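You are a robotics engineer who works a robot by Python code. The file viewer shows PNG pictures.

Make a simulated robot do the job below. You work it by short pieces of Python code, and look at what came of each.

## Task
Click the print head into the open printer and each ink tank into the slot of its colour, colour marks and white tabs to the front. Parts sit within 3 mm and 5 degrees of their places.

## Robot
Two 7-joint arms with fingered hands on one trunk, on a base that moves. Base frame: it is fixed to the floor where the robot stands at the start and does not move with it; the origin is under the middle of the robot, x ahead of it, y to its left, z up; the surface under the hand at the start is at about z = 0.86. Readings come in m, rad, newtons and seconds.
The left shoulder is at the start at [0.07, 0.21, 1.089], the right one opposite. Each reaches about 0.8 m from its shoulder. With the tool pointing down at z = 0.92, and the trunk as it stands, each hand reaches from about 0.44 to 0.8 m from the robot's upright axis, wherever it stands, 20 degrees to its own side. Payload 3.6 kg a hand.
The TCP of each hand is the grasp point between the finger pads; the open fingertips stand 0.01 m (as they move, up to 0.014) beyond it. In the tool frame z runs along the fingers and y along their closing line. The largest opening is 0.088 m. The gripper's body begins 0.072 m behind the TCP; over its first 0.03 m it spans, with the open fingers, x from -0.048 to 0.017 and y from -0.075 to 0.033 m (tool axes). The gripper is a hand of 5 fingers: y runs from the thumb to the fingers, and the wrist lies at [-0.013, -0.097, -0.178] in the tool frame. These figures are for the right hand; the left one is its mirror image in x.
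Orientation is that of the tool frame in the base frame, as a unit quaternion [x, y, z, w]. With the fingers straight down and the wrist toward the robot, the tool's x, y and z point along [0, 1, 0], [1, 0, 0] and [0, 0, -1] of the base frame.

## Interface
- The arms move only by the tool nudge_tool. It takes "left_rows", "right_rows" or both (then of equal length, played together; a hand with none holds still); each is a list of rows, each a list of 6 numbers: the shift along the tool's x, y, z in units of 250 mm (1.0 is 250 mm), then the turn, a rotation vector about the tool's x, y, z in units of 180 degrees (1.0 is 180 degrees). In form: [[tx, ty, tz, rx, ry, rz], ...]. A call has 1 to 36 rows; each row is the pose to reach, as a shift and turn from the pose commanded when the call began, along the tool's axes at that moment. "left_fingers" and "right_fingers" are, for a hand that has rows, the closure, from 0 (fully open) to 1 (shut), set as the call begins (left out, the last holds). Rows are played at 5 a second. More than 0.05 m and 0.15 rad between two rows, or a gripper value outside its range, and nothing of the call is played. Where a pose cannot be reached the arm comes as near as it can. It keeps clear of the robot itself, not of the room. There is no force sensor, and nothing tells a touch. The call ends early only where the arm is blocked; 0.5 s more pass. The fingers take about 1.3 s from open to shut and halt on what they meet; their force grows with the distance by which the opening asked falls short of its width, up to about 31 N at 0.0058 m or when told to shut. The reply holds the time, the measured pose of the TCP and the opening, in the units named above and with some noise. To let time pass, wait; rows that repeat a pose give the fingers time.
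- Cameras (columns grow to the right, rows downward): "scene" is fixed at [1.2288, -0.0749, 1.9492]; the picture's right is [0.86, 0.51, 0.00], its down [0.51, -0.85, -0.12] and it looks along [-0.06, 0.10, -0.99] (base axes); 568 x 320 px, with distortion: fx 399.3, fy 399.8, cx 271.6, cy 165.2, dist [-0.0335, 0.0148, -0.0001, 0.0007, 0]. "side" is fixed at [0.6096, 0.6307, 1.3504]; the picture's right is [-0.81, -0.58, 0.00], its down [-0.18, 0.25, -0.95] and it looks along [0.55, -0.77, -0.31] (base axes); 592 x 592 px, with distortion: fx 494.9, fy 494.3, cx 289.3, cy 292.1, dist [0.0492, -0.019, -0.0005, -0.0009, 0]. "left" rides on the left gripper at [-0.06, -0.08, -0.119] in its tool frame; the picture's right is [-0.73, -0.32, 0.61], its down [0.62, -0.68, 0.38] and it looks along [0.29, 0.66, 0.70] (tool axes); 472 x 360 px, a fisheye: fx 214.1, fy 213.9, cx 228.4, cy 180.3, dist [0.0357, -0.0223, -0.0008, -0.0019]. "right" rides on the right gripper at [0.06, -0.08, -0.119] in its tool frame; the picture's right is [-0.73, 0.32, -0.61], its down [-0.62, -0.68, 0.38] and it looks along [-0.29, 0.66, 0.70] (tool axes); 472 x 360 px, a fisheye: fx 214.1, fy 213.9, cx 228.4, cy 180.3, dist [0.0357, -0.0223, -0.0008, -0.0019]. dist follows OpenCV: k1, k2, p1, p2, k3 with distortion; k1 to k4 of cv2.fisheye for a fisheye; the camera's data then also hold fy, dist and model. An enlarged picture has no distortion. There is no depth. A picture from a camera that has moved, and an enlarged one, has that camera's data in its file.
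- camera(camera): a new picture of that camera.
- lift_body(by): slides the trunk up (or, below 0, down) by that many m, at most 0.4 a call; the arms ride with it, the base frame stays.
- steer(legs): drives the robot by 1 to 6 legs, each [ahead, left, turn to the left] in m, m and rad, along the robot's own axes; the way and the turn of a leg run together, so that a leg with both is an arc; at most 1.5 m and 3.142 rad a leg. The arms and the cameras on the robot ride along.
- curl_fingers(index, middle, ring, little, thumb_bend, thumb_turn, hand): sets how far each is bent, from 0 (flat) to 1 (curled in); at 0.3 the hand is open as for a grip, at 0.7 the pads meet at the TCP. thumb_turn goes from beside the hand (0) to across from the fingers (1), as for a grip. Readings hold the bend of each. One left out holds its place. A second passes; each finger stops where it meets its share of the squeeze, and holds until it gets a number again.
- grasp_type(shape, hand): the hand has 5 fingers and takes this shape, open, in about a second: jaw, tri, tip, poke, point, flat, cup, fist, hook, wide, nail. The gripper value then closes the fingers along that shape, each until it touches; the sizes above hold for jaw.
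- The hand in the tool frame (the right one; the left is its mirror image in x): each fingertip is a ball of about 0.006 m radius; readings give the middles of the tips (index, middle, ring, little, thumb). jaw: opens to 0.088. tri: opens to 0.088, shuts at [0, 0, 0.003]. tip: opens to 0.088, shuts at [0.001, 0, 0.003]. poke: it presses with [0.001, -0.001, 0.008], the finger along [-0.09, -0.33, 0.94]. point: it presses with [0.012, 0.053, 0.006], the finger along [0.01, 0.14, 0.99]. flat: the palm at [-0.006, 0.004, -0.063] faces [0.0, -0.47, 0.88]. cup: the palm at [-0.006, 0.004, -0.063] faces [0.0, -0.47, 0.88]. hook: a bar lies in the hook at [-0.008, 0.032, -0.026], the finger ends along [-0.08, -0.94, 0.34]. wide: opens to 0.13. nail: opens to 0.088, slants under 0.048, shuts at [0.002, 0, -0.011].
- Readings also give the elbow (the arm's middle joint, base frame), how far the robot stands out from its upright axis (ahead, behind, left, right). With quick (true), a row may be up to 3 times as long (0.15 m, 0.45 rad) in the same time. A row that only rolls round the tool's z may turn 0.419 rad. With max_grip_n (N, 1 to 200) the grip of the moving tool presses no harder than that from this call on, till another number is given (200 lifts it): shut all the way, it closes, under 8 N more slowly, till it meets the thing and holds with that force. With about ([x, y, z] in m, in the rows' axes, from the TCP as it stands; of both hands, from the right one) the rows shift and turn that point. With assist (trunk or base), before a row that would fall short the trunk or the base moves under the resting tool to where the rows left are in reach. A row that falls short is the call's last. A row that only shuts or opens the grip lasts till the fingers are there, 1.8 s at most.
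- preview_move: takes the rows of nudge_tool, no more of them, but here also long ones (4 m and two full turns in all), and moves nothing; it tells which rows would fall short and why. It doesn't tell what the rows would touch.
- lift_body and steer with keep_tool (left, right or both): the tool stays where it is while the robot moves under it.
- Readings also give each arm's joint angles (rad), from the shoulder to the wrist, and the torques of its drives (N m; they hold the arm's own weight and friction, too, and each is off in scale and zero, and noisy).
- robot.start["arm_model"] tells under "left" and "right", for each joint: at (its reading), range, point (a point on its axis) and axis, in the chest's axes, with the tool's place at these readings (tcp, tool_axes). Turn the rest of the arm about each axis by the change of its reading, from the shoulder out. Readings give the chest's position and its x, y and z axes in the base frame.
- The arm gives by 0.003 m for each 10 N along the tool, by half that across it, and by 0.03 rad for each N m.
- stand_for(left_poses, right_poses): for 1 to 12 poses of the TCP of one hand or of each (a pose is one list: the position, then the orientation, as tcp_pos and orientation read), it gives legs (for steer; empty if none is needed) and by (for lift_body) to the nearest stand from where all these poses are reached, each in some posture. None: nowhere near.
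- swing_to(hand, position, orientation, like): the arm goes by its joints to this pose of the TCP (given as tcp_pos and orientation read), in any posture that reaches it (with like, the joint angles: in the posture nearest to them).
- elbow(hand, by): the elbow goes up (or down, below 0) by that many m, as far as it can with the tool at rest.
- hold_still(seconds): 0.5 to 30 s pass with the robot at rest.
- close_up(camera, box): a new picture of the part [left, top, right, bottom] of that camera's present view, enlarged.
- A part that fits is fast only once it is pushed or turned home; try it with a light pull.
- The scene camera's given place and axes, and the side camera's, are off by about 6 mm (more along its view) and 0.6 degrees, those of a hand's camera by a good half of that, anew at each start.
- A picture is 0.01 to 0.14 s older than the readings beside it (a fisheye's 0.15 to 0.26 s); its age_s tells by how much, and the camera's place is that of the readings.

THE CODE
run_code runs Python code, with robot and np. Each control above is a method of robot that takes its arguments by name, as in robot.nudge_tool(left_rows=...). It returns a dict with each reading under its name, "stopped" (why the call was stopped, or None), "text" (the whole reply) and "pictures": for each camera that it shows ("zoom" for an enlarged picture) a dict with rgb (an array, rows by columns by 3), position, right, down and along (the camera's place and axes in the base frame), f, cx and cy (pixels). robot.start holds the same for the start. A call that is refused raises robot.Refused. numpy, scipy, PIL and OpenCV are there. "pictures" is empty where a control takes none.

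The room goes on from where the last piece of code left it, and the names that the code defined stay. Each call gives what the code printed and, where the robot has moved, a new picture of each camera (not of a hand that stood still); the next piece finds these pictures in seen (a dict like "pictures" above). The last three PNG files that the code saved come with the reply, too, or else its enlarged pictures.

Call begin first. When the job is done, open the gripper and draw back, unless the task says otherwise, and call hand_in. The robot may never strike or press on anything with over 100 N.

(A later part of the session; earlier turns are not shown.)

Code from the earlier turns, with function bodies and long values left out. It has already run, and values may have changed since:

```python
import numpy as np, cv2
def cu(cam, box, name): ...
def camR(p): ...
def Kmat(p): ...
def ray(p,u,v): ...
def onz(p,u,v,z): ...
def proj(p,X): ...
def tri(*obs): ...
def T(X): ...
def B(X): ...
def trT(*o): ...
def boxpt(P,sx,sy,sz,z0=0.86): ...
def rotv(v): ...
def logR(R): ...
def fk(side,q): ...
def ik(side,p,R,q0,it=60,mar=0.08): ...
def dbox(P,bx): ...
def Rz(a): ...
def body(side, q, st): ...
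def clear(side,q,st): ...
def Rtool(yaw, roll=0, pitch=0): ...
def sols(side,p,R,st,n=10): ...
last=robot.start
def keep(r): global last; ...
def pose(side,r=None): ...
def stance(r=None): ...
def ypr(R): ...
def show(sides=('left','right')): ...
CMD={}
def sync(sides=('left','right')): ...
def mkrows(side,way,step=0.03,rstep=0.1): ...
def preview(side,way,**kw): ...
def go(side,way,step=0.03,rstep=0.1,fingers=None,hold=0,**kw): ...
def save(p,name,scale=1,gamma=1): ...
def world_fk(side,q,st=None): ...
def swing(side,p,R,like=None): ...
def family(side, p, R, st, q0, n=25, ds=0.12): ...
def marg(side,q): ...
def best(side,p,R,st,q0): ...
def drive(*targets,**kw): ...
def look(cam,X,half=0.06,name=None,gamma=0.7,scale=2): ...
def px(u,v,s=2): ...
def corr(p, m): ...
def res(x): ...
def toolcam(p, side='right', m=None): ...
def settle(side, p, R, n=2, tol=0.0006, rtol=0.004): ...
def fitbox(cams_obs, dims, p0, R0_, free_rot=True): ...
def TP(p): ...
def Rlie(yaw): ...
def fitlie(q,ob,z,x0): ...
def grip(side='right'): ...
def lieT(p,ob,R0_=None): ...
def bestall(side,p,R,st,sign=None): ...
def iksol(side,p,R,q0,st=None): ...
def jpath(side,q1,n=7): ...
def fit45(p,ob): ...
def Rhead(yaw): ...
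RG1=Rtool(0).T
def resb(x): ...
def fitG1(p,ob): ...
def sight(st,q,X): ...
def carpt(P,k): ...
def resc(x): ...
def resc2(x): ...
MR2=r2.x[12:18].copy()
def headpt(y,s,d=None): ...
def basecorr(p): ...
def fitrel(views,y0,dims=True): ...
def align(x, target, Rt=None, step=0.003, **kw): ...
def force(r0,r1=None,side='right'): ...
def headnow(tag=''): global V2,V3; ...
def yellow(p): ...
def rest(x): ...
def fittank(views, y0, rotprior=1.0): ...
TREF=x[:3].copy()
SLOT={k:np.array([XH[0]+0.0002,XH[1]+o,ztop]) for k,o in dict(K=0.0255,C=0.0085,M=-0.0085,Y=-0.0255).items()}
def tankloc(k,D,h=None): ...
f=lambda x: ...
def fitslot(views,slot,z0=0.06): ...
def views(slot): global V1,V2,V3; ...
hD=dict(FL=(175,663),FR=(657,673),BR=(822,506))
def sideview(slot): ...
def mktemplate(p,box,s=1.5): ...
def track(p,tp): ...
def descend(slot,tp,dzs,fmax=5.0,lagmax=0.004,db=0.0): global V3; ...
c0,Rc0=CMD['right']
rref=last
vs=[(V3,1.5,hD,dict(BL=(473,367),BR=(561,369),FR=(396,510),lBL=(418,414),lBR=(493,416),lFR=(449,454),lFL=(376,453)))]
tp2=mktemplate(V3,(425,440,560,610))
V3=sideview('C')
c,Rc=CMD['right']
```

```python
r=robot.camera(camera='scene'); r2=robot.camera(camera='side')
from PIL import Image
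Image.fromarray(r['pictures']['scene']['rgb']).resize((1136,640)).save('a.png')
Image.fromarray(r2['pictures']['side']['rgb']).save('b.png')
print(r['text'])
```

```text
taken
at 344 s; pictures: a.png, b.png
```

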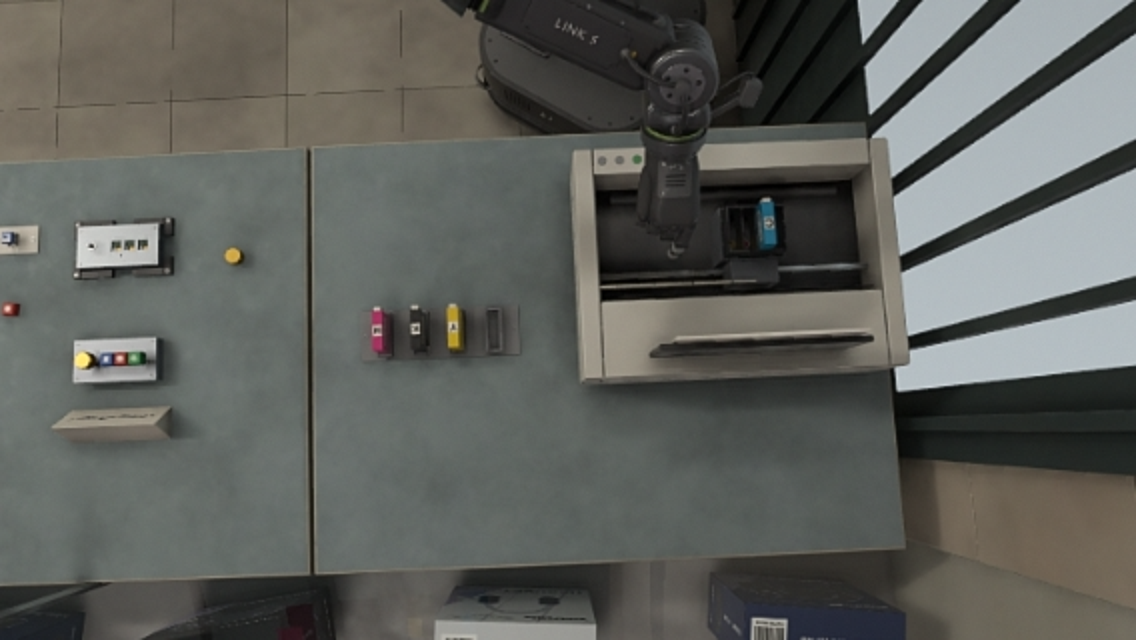

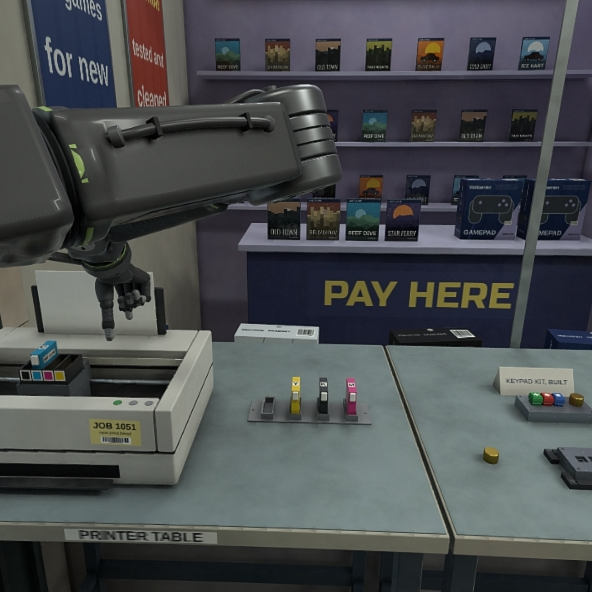

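```python
print(CMD['right'][0]); show(['right'])
way=[((0.52,1.04,1.064),Rtool(0)),((0.58,0.90,1.02),Rtool(0)),((0.599,0.8192,0.96),Rtool(0))]
r=preview('right',way,step=0.03)
r=preview('right',way+[((0.599,0.8192,0.915),Rtool(0)),((0.599,0.769,0.915),Rtool(0))],step=0.03)
```

```text
[0.508 1.14  1.07 ]
t 344.2 stance [-0.16   1.132 57.038  1.31 ] out [0.406, 0.267, 0.406, 0.603]
right [0.5094 1.1389 1.0681] ypr [ 0.1 -0.2 -0.2] w 0.0711 q [ 1.09  1.82 -1.4   2.02  0.86 -1.11  1.48] elbow [0.287 0.877 1.336] clr 0.093 paper
every row is in reach
right fingertips at the last pose, as now bent (base frame): [[1.036, -0.086, 0.956], [1.006, -0.053, 1.0], [0.993, -0.058, 1.007], [0.985, -0.064, 1.012], [0.991, -0.017, 0.957]]
every row is in reach
right fingertips at the last pose, as now bent (base frame): [[0.994, -0.114, 0.911], [0.964, -0.081, 0.955], [0.951, -0.086, 0.962], [0.943, -0.091, 0.967], [0.949, -0.045, 0.913]]
at 344 s; pictures: scene, side
```

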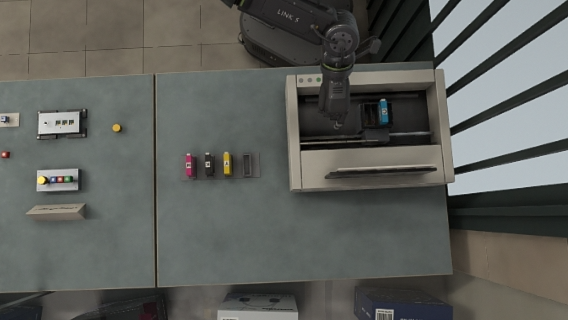

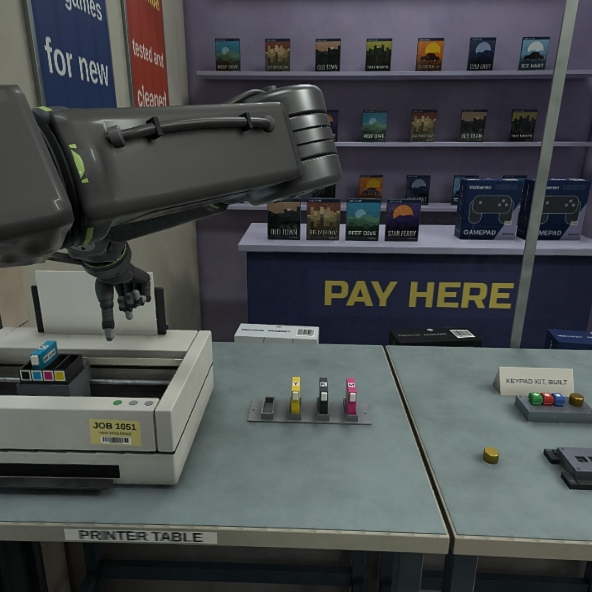

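```python
r=go('right',way,step=0.025,fingers=0.15,hold=1); show(['right'])
XK=np.array([0.6006,0.8225,0.922])
t1=look('right',XK,0.06,'a'); t2=look('scene',XK,0.09,'b'); t3=look('side',XK+[0,0,0.01],0.08,'c',scale=1.5)
```

```text
t 349.0 stance [-0.16   1.13  57.038  1.312] out [0.267, 0.267, 0.406, 0.855]
right [0.6018 0.8185 0.9591] ypr [ 0.1 -0.2 -0.2] w 0.0749 q [ 1.57  1.92 -2.3   1.01  2.09 -0.32 -0.12] elbow [0.257 0.846 1.29 ] clr 0.083 tanks
at 349 s; pictures: scene, right, side, a.png, b.png, c.png
```

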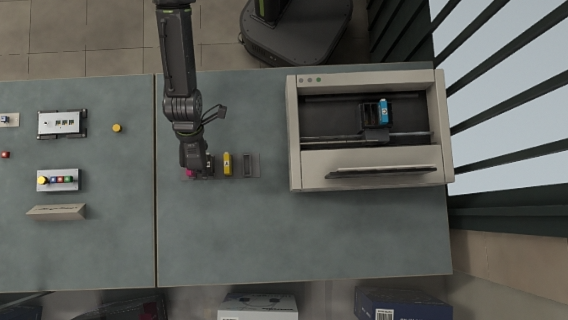

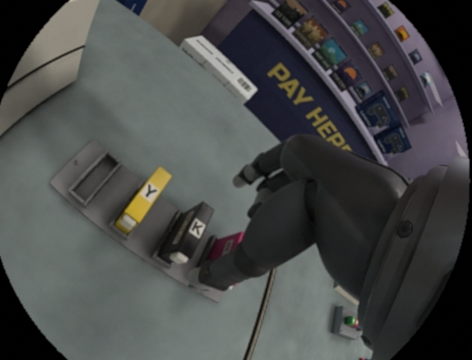

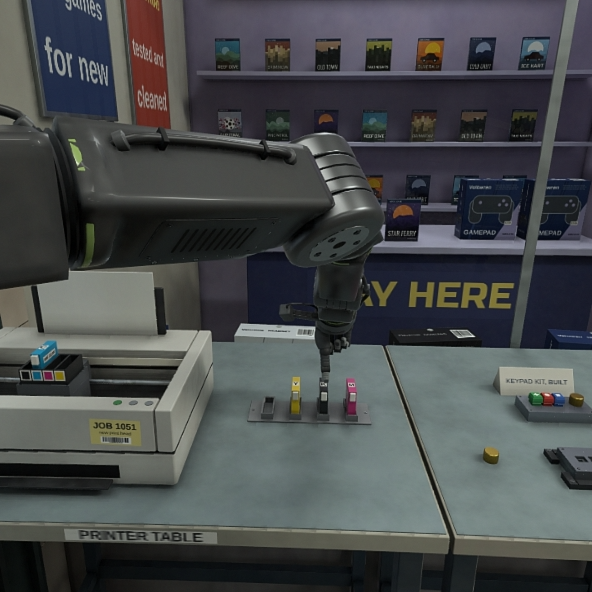

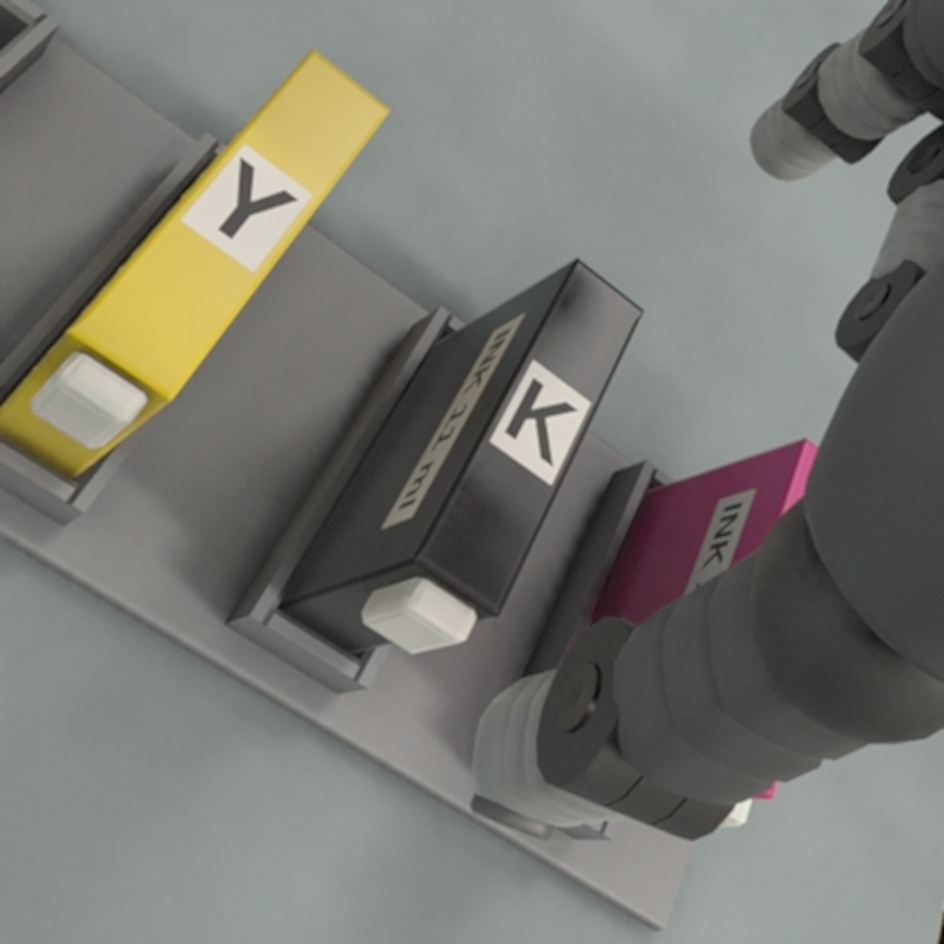

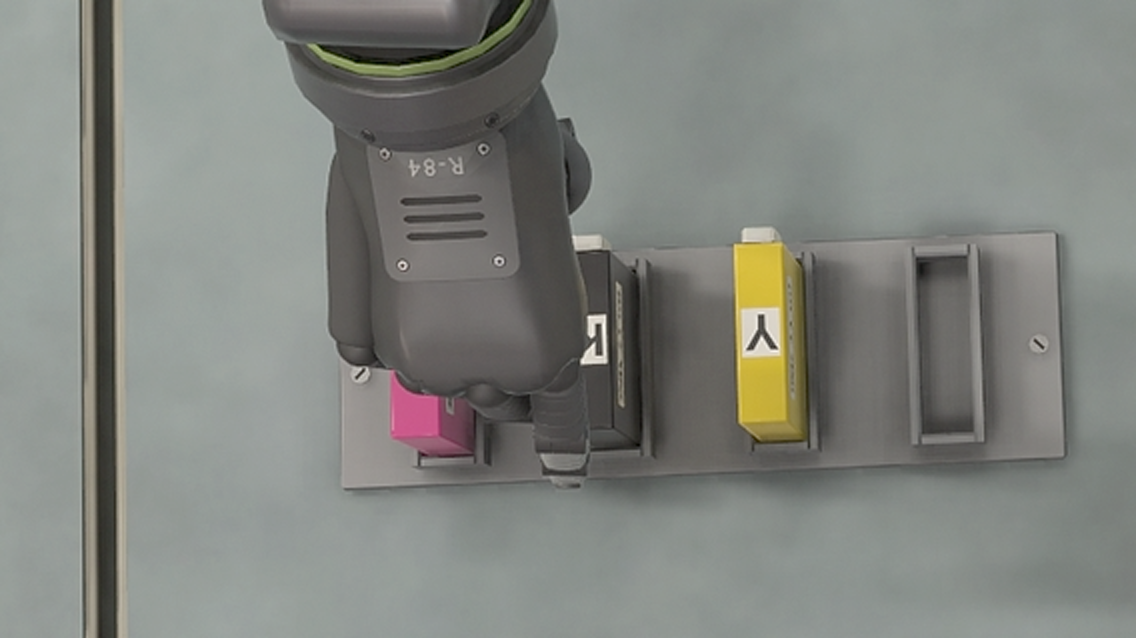

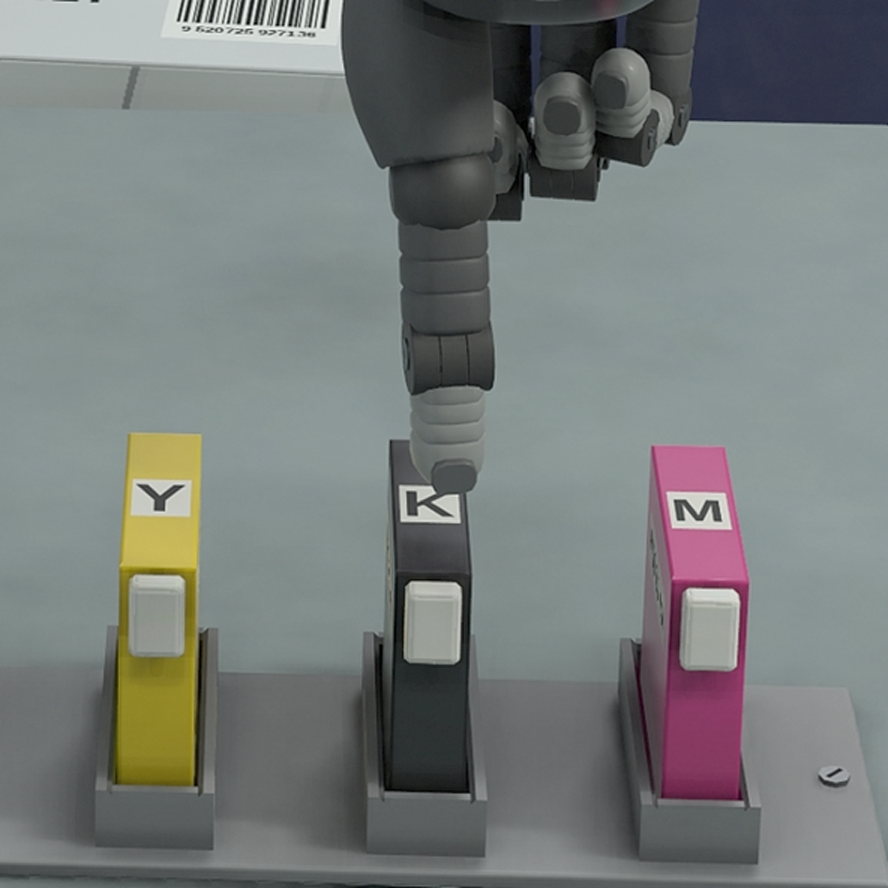

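```python
obs=dict(BL=(577,260),BR=(641,309),FL=(417,556),FR=(499,614),lBL=(534,360),lBR=(592,404),lFR=(551,485),lFL=(489,440))
x,res=fittank([(toolcam(t1,'right',MR2),2,obs)],([0,0,0.037],RG1),0.01)
print(np.round(x[:3]*1e3,1),np.round(np.degrees(x[3:]),2),res,TREF)
P,R=pose('right'); print('tank top',P+R@x[:3],' grasp TCP reading would be',P+R@(x[:3]-np.array(TREF)), 'cmd',CMD['right'][0])
```

```text
[ 2.2  1.1 38.8] [ 0.08  0.1  -0.02] 1.6 [ 0.0017  0.0008 -0.0057]
tank top [0.6031 0.8205 0.9203]  grasp TCP reading would be [0.6023 0.8189 0.9146] cmd [0.599  0.8192 0.96  ]
at 349 s; pictures: none, as the robot has not moved
```

```python
r=go('right',[((0.5993,0.8196,0.9165),Rtool(0))],step=0.008,hold=2); show(['right'])
r=go('right',[((0.5993,0.8196,0.9165),Rtool(0))],fingers=0.25,hold=3); grip(); show(['right'])
t1=look('right',XK,0.06,'a'); t2=look('scene',XK,0.06,'b'); t3=look('side',XK+[0,0,0.0],0.06,'c',scale=1.5)
```

```text
t 350.9 stance [-0.16   1.131 57.038  1.312] out [0.267, 0.267, 0.406, 0.854]
right [0.6008 0.8182 0.9155] ypr [ 0.1 -0.2 -0.2] w 0.0749 q [ 2.1   2.   -2.56  0.88  1.8  -0.41 -0.12] elbow [0.248 0.85  1.234] clr 0.039 tanks
w 0.064 [[0.0, 0.0349, 0.0035], [-0.0072, -0.0029, -0.0434], [0.0004, -0.0357, 0.0031]]
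t 352.9 stance [-0.16   1.131 57.038  1.312] out [0.267, 0.267, 0.406, 0.853]
right [0.6008 0.8185 0.9156] ypr [ 0.1 -0.2 -0.2] w 0.064 q [ 2.1   2.   -2.56  0.88  1.8  -0.41 -0.11] elbow [0.248 0.85  1.234] clr 0.039 tanks
at 353 s; pictures: scene, right, side, a.png, b.png, c.png
```

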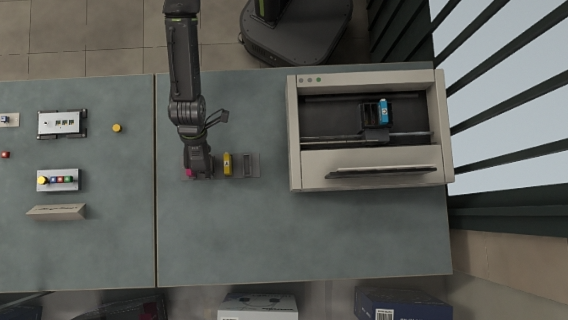

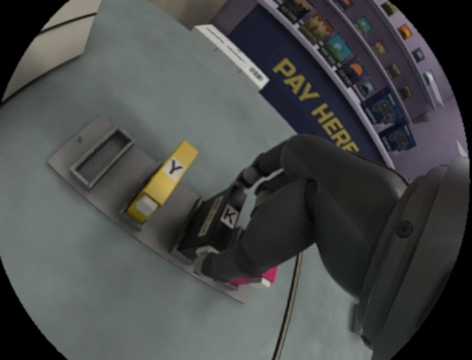

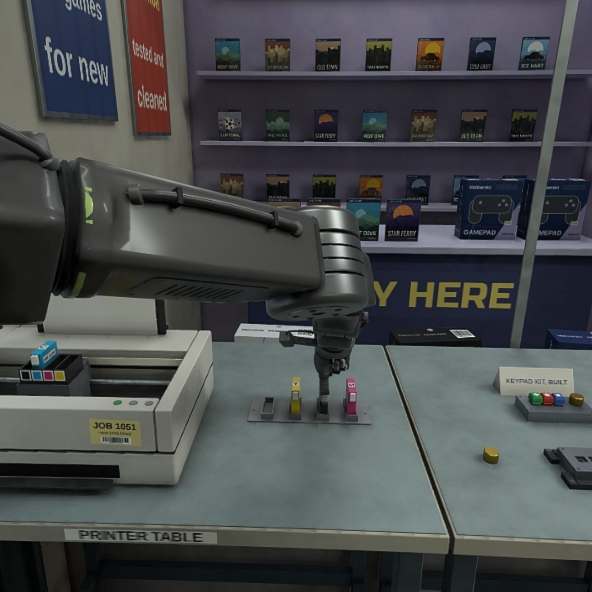

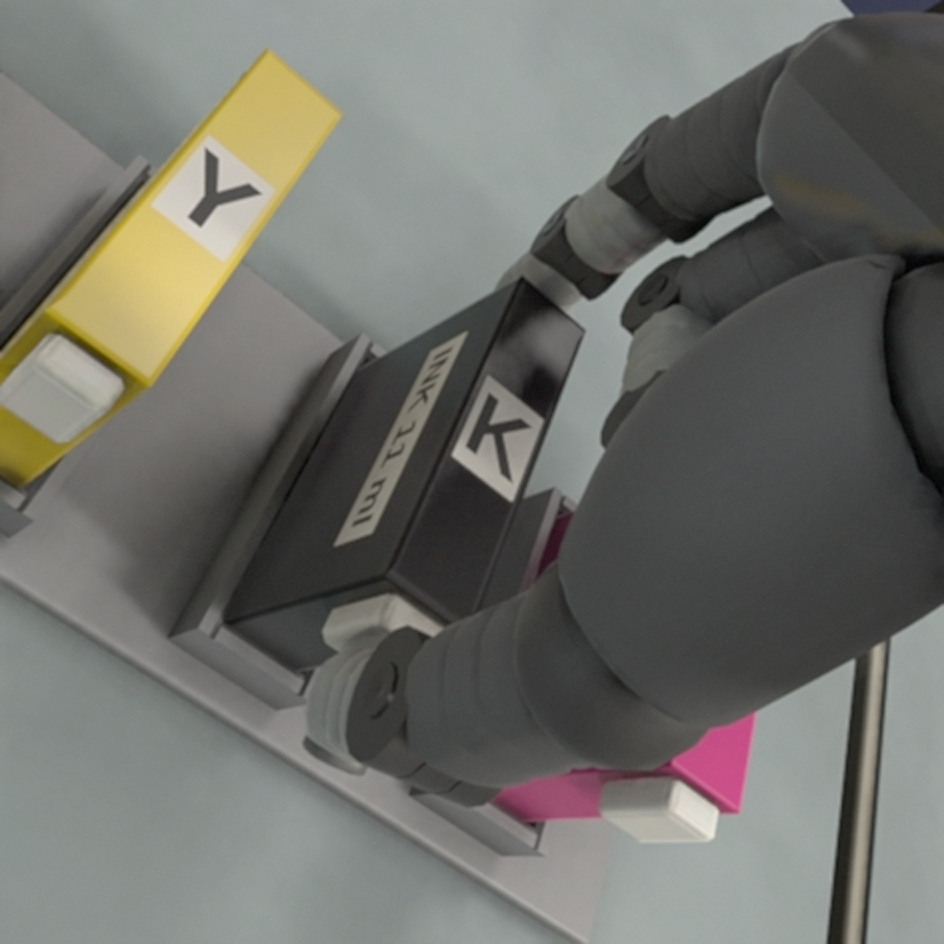

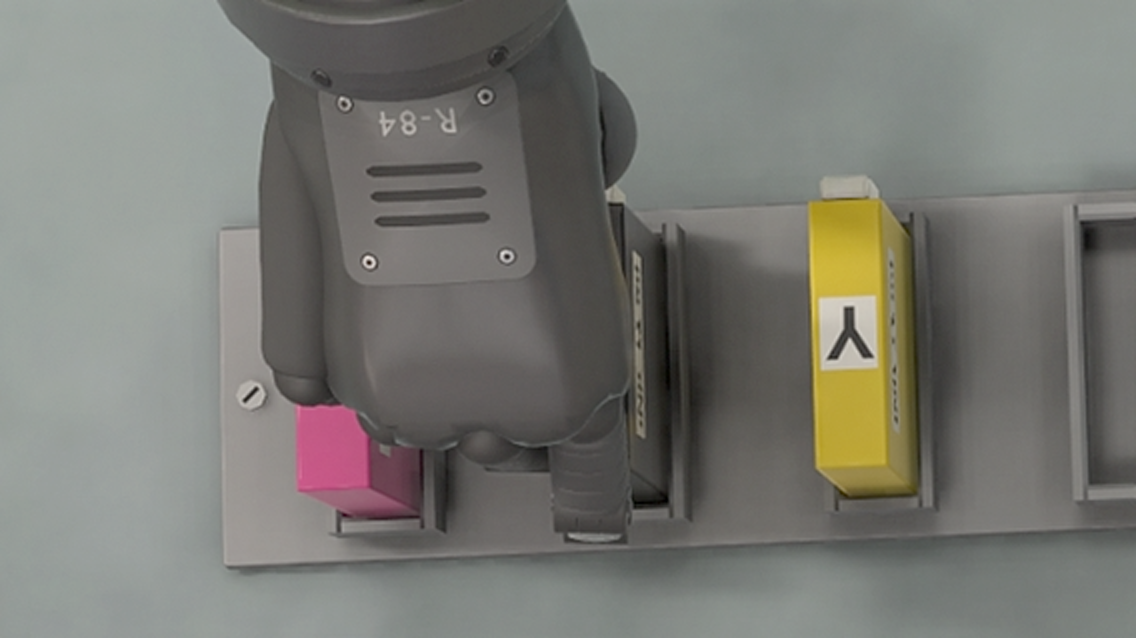

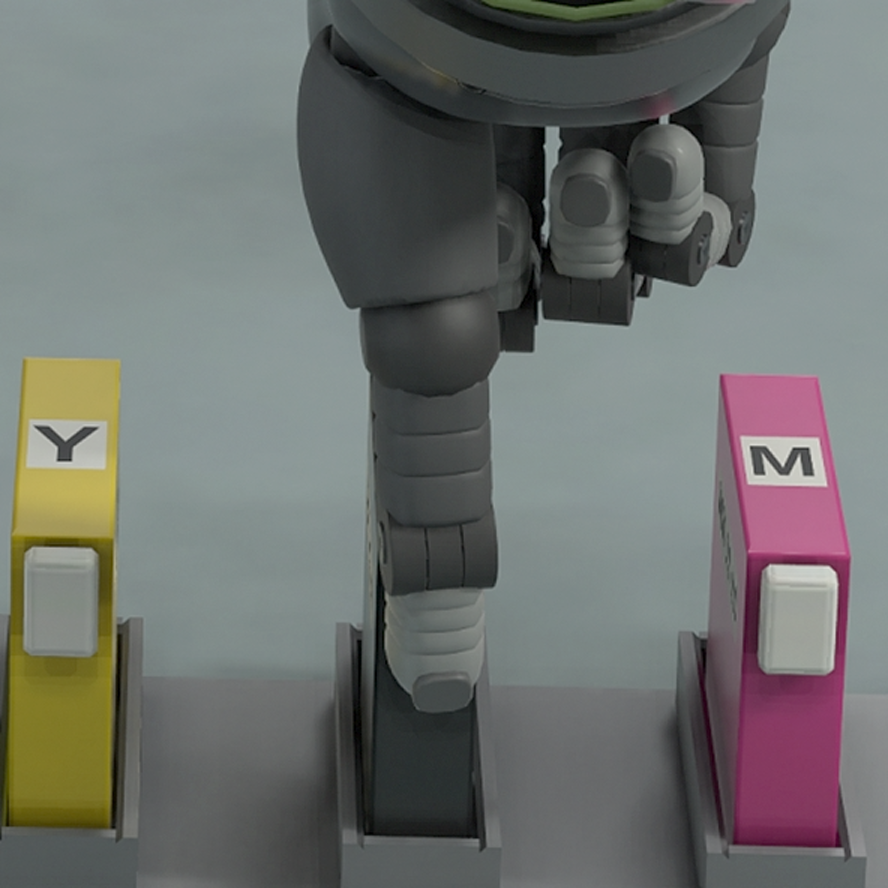

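```python
obs=dict(BL=(522,277),BR=(584,330),FL=(386,576),lBL=(489,375),lBR=(545,420),lFR=(512,502),lFL=(451,455))
x,res=fittank([(toolcam(t1,'right',MR2),2,obs)],([0,0,-0.005],RG1),0.01)
print(np.round(x[:3]*1e3,1),np.round(np.degrees(x[3:]),2),res,TREF)
P,R=pose('right'); print('need',np.round(R@(x[:3]-np.array(TREF))*1e3,1))
```

```text
[ 2.1 -1.2 -7.5] [-0.43 -0.06  0.13] 1.1 [ 0.0017  0.0008 -0.0057]
need [-2.   0.5  1.7]
at 353 s; pictures: none, as the robot has not moved
```

```python
c=np.array([0.5993,0.8207,0.9168])
r=go('right',[(c,Rtool(0))],step=0.003,hold=2); show(['right'])
r=go('right',[(c,Rtool(0))],fingers=1.0,hold=6,max_grip_n=9); grip(); show(['right'])
rg=last
r=go('right',[(c+[0,0,0.007],Rtool(0))],step=0.002,hold=1); grip(); print(force(rg))
t1=look('right',XK,0.06,'a'); t2=look('scene',XK,0.06,'b'); t3=look('side',XK+[0,0,0.0],0.06,'c',scale=1.5)
```

```text
t 353.8 stance [-0.16   1.131 57.038  1.312] out [0.267, 0.267, 0.406, 0.853]
right [0.6003 0.8197 0.9169] ypr [ 0.1 -0.  -0.1] w 0.0675 q [ 2.11  2.01 -2.53  0.89  1.75 -0.42 -0.09] elbow [0.245 0.85  1.233] clr 0.04 tanks
w 0.0519 [[-0.0007, 0.0314, 0.0033], [-0.0065, -0.0033, -0.0475], [0.0004, -0.032, 0.0035]]
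t 355.9 stance [-0.16   1.131 57.038  1.312] out [0.267, 0.267, 0.406, 0.853]
right [0.6005 0.8196 0.9169] ypr [ 0.1 -0.2 -0.2] w 0.0519 q [ 2.11  2.01 -2.53  0.89  1.75 -0.42 -0.09] elbow [0.245 0.85  1.233] clr 0.04 tanks
w 0.0519 [[-0.0007, 0.0314, 0.0033], [-0.0071, -0.002, -0.0486], [0.0004, -0.032, 0.0035]]
[-5.9  0.9  7.8]
at 357 s; pictures: scene, right, side, a.png, b.png, c.png
```

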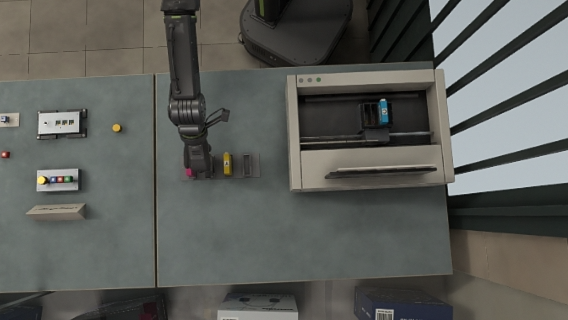

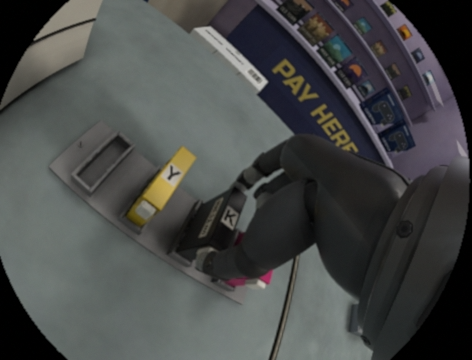

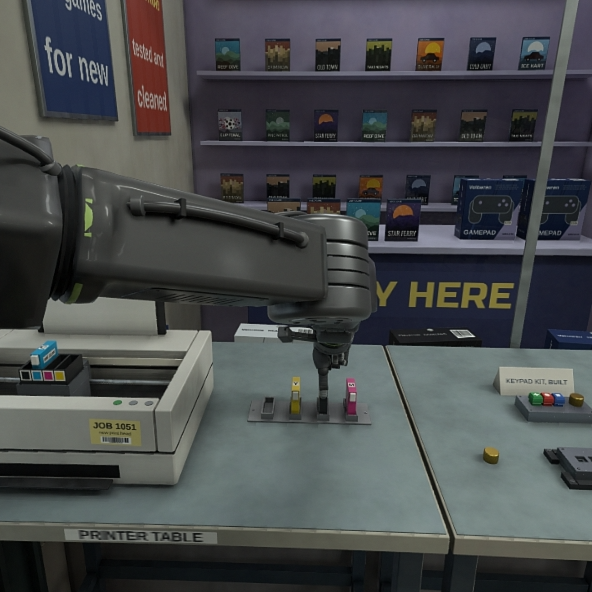

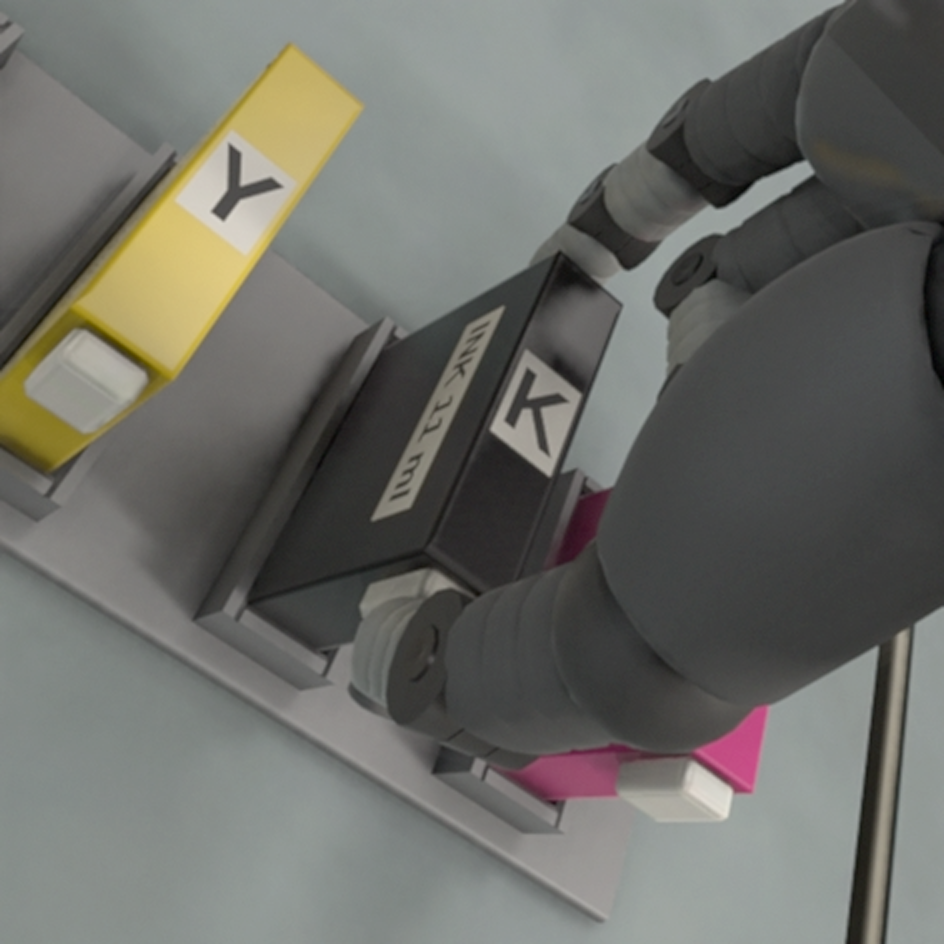

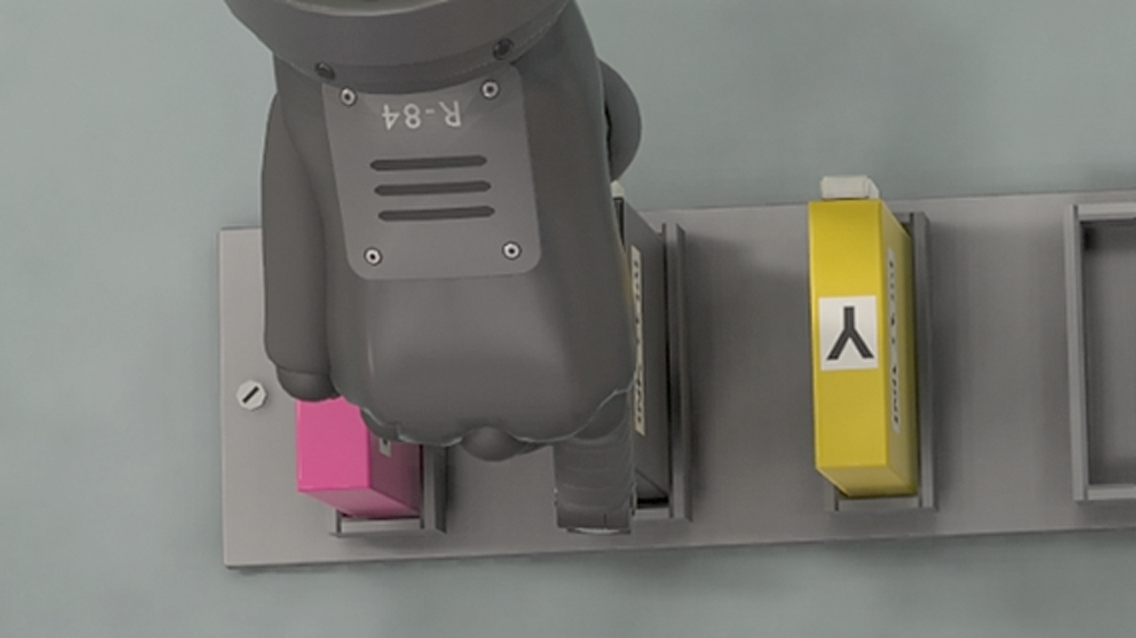

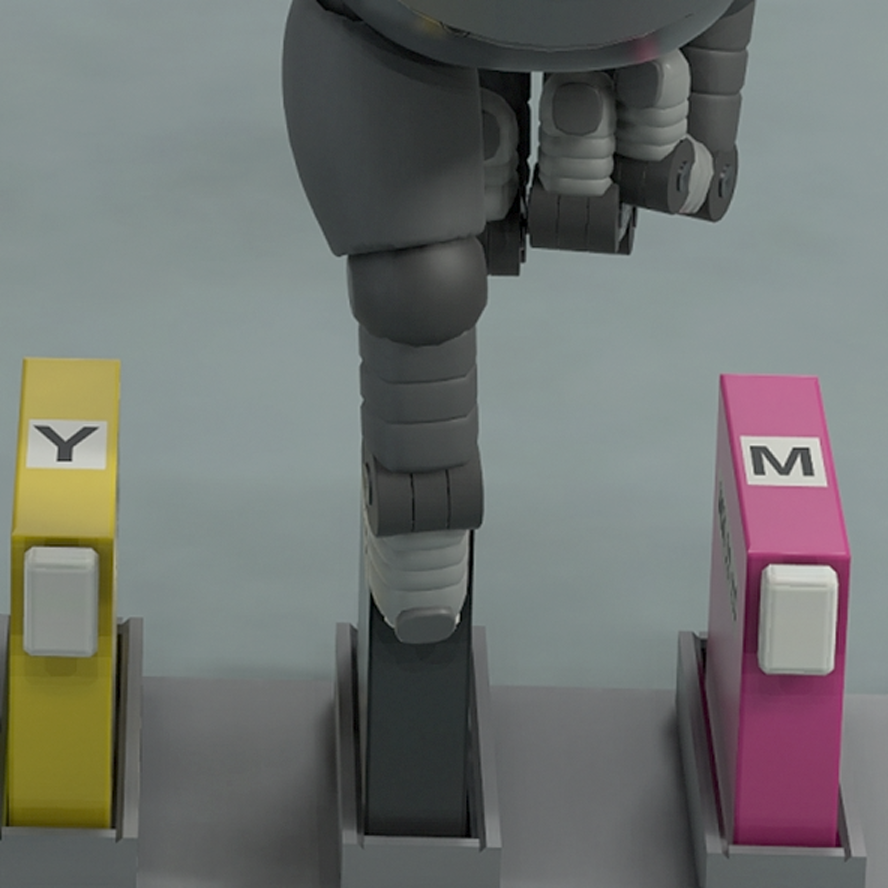

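```python
r=go('right',[(c+[0,0,0.035],Rtool(0))],step=0.004); grip()
r=go('right',[((0.59,0.83,1.0),Rtool(0))],step=0.01,hold=1); grip(); show(['right'])
bK=SLOT['K'][1]; print(SLOT)
way=[((0.56,0.90,1.065),Rtool(0)),((0.507,1.06,1.075),Rtool(0)),((0.507,1.19,1.088),Rtool(0)),((0.507,bK-0.002,1.088),Rtool(0)),((0.507,bK-0.002,1.06),Rtool(0))]
r=preview('right',way,step=0.03)
```

```text
w 0.0519 [[-0.0007, 0.0314, 0.0033], [-0.0071, -0.002, -0.0486], [0.0004, -0.032, 0.0035]]
w 0.0519 [[-0.0007, 0.0314, 0.0033], [-0.0071, -0.002, -0.0486], [-0.0007, -0.0317, 0.0031]]
t 360.4 stance [-0.16   1.128 57.038  1.311] out [0.267, 0.267, 0.406, 0.839]
right [0.5907 0.8301 1.0013] ypr [ 0.1 -0.1 -0.3] w 0.0519 q [ 1.72  2.1  -2.05  1.21  1.49 -0.58  0.2 ] elbow [0.218 0.817 1.279] clr 0.125 tanks
{'K': array([0.5074, 1.2819, 1.0036]), 'C': array([0.5074, 1.2649, 1.0036]), 'M': array([0.5074, 1.2479, 1.0036]), 'Y': array([0.5074, 1.2309, 1.0036])}
every row is in reach
right fingertips at the last pose, as now bent (base frame): [[1.366, 0.251, 1.055], [1.342, 0.276, 1.107], [1.329, 0.27, 1.113], [1.32, 0.265, 1.117], [1.331, 0.304, 1.055]]
at 360 s; pictures: scene, right, side
```

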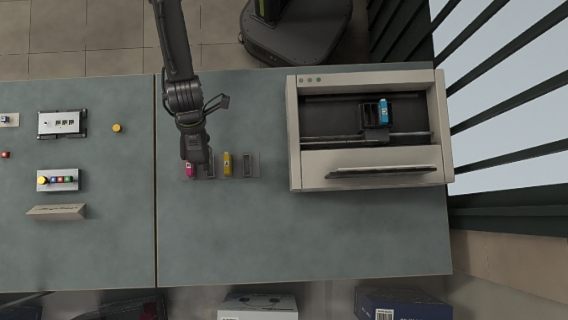

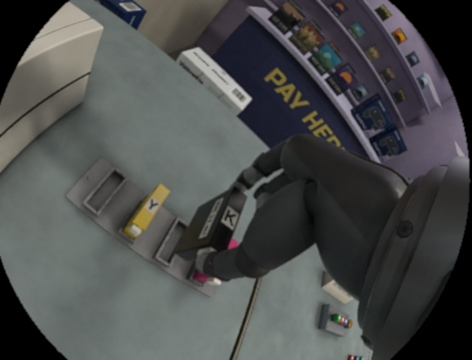

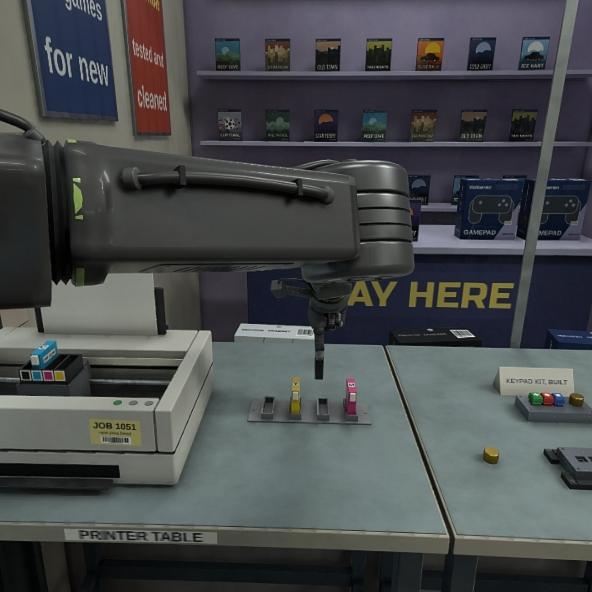

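```python
r=go('right',way[:2],step=0.014); grip(); show(['right'])
r=go('right',[((0.507,1.19,1.09),Rtool(0))],step=0.014,hold=1); grip(); show(['right'])
r=preview('right',[((0.507,bK-0.002,1.09),Rtool(0))],step=0.01)
t3=look('side',np.array([0.507,1.23,1.04]),0.09,'c',scale=1.5)
```

```text
w 0.0519 [[-0.0007, 0.0314, 0.0033], [-0.0071, -0.002, -0.0486], [0.0008, -0.0321, 0.0029]]
t 365.1 stance [-0.159  1.132 57.038  1.31 ] out [0.339, 0.267, 0.406, 0.644]
right [0.5087 1.0619 1.0734] ypr [ 0.1 -0.2 -0.2] w 0.0519 q [ 1.56  2.04 -1.76  2.05  0.87 -1.09  1.21] elbow [0.232 0.826 1.307] clr 0.11 paper
w 0.0505 [[-0.0007, 0.0314, 0.0033], [-0.0071, -0.002, -0.0486], [0.0002, -0.0318, 0.0018]]
t 367.8 stance [-0.159  1.132 57.038  1.31 ] out [0.448, 0.267, 0.406, 0.579]
right [0.5096 1.1913 1.09  ] ypr [ 0.1 -0.2 -0.2] w 0.0505 q [ 1.55  1.67 -1.69  2.    0.86 -1.32  1.45] elbow [0.311 0.906 1.308] clr 0.102 paper
every row is in reach
right fingertips at the last pose, as now bent (base frame): [[1.366, 0.251, 1.085], [1.342, 0.276, 1.137], [1.329, 0.27, 1.143], [1.32, 0.265, 1.147], [1.331, 0.305, 1.086]]
at 368 s; pictures: scene, right, side, c.png
```

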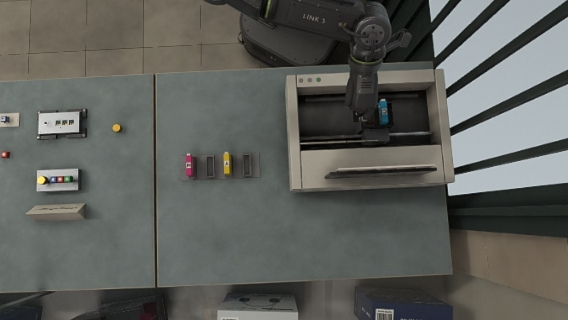

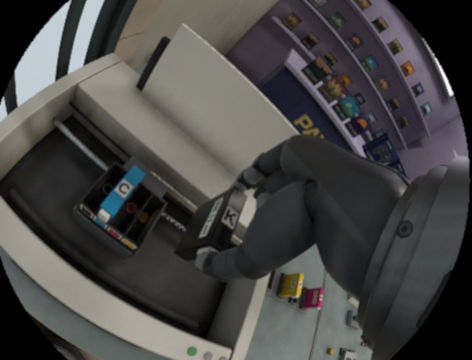

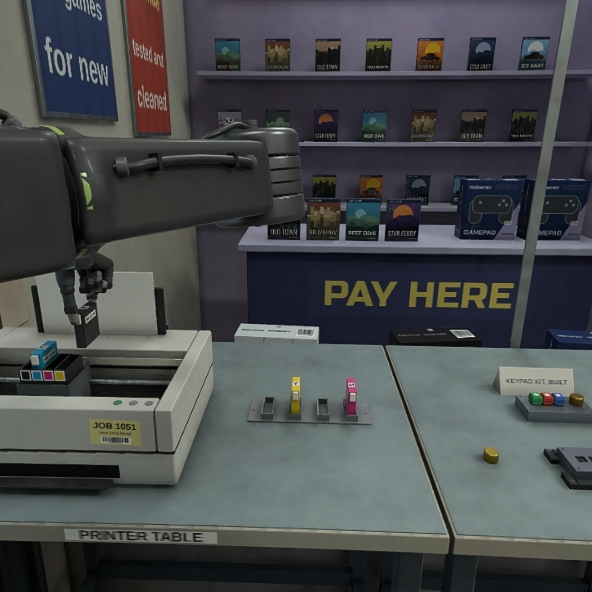

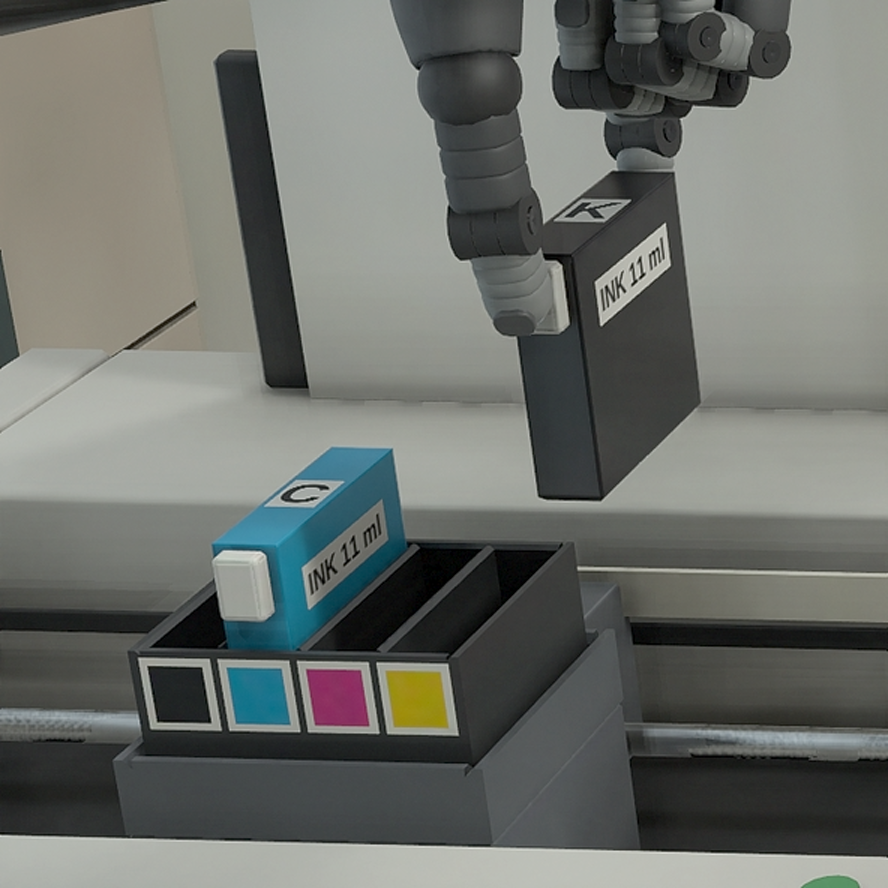

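```python
r=go('right',[((0.507,bK-0.003,1.09),Rtool(0))],step=0.01); grip(); show(['right'])
r=go('right',[((0.507,bK-0.003,1.082),Rtool(0))],step=0.004,hold=2); grip(); show(['right'])
LK=SLOT['K']+[0,-0.012,0.035]
V1=look('right',LK,0.07,'a'); V2=look('scene',LK,0.06,'b'); V3=look('side',LK,0.07,'c',scale=1.5)
```

```text
w 0.051 [[-0.0007, 0.0314, 0.0033], [-0.0071, -0.002, -0.0486], [-0.001, -0.0324, 0.0022]]
t 370.7 stance [-0.159  1.131 57.038  1.31 ] out [0.523, 0.267, 0.406, 0.572]
right [0.5084 1.2809 1.0888] ypr [ 0.1 -0.2 -0.2] w 0.051 q [ 1.6   1.39 -1.74  1.85  0.88 -1.4   1.57] elbow [0.349 0.984 1.306] clr 0.103 paper
w 0.051 [[-0.0007, 0.0314, 0.0033], [-0.0071, -0.002, -0.0486], [-0.001, -0.0324, 0.0022]]
t 371.6 stance [-0.159  1.131 57.038  1.31 ] out [0.522, 0.267, 0.406, 0.572]
right [0.509  1.2798 1.0794] ypr [ 0.1 -0.2 -0.2] w 0.051 q [ 1.58  1.39 -1.75  1.85  0.87 -1.38  1.58] elbow [0.349 0.983 1.308] clr 0.098 paper
at 372 s; pictures: scene, right, side, a.png, b.png, c.png
```

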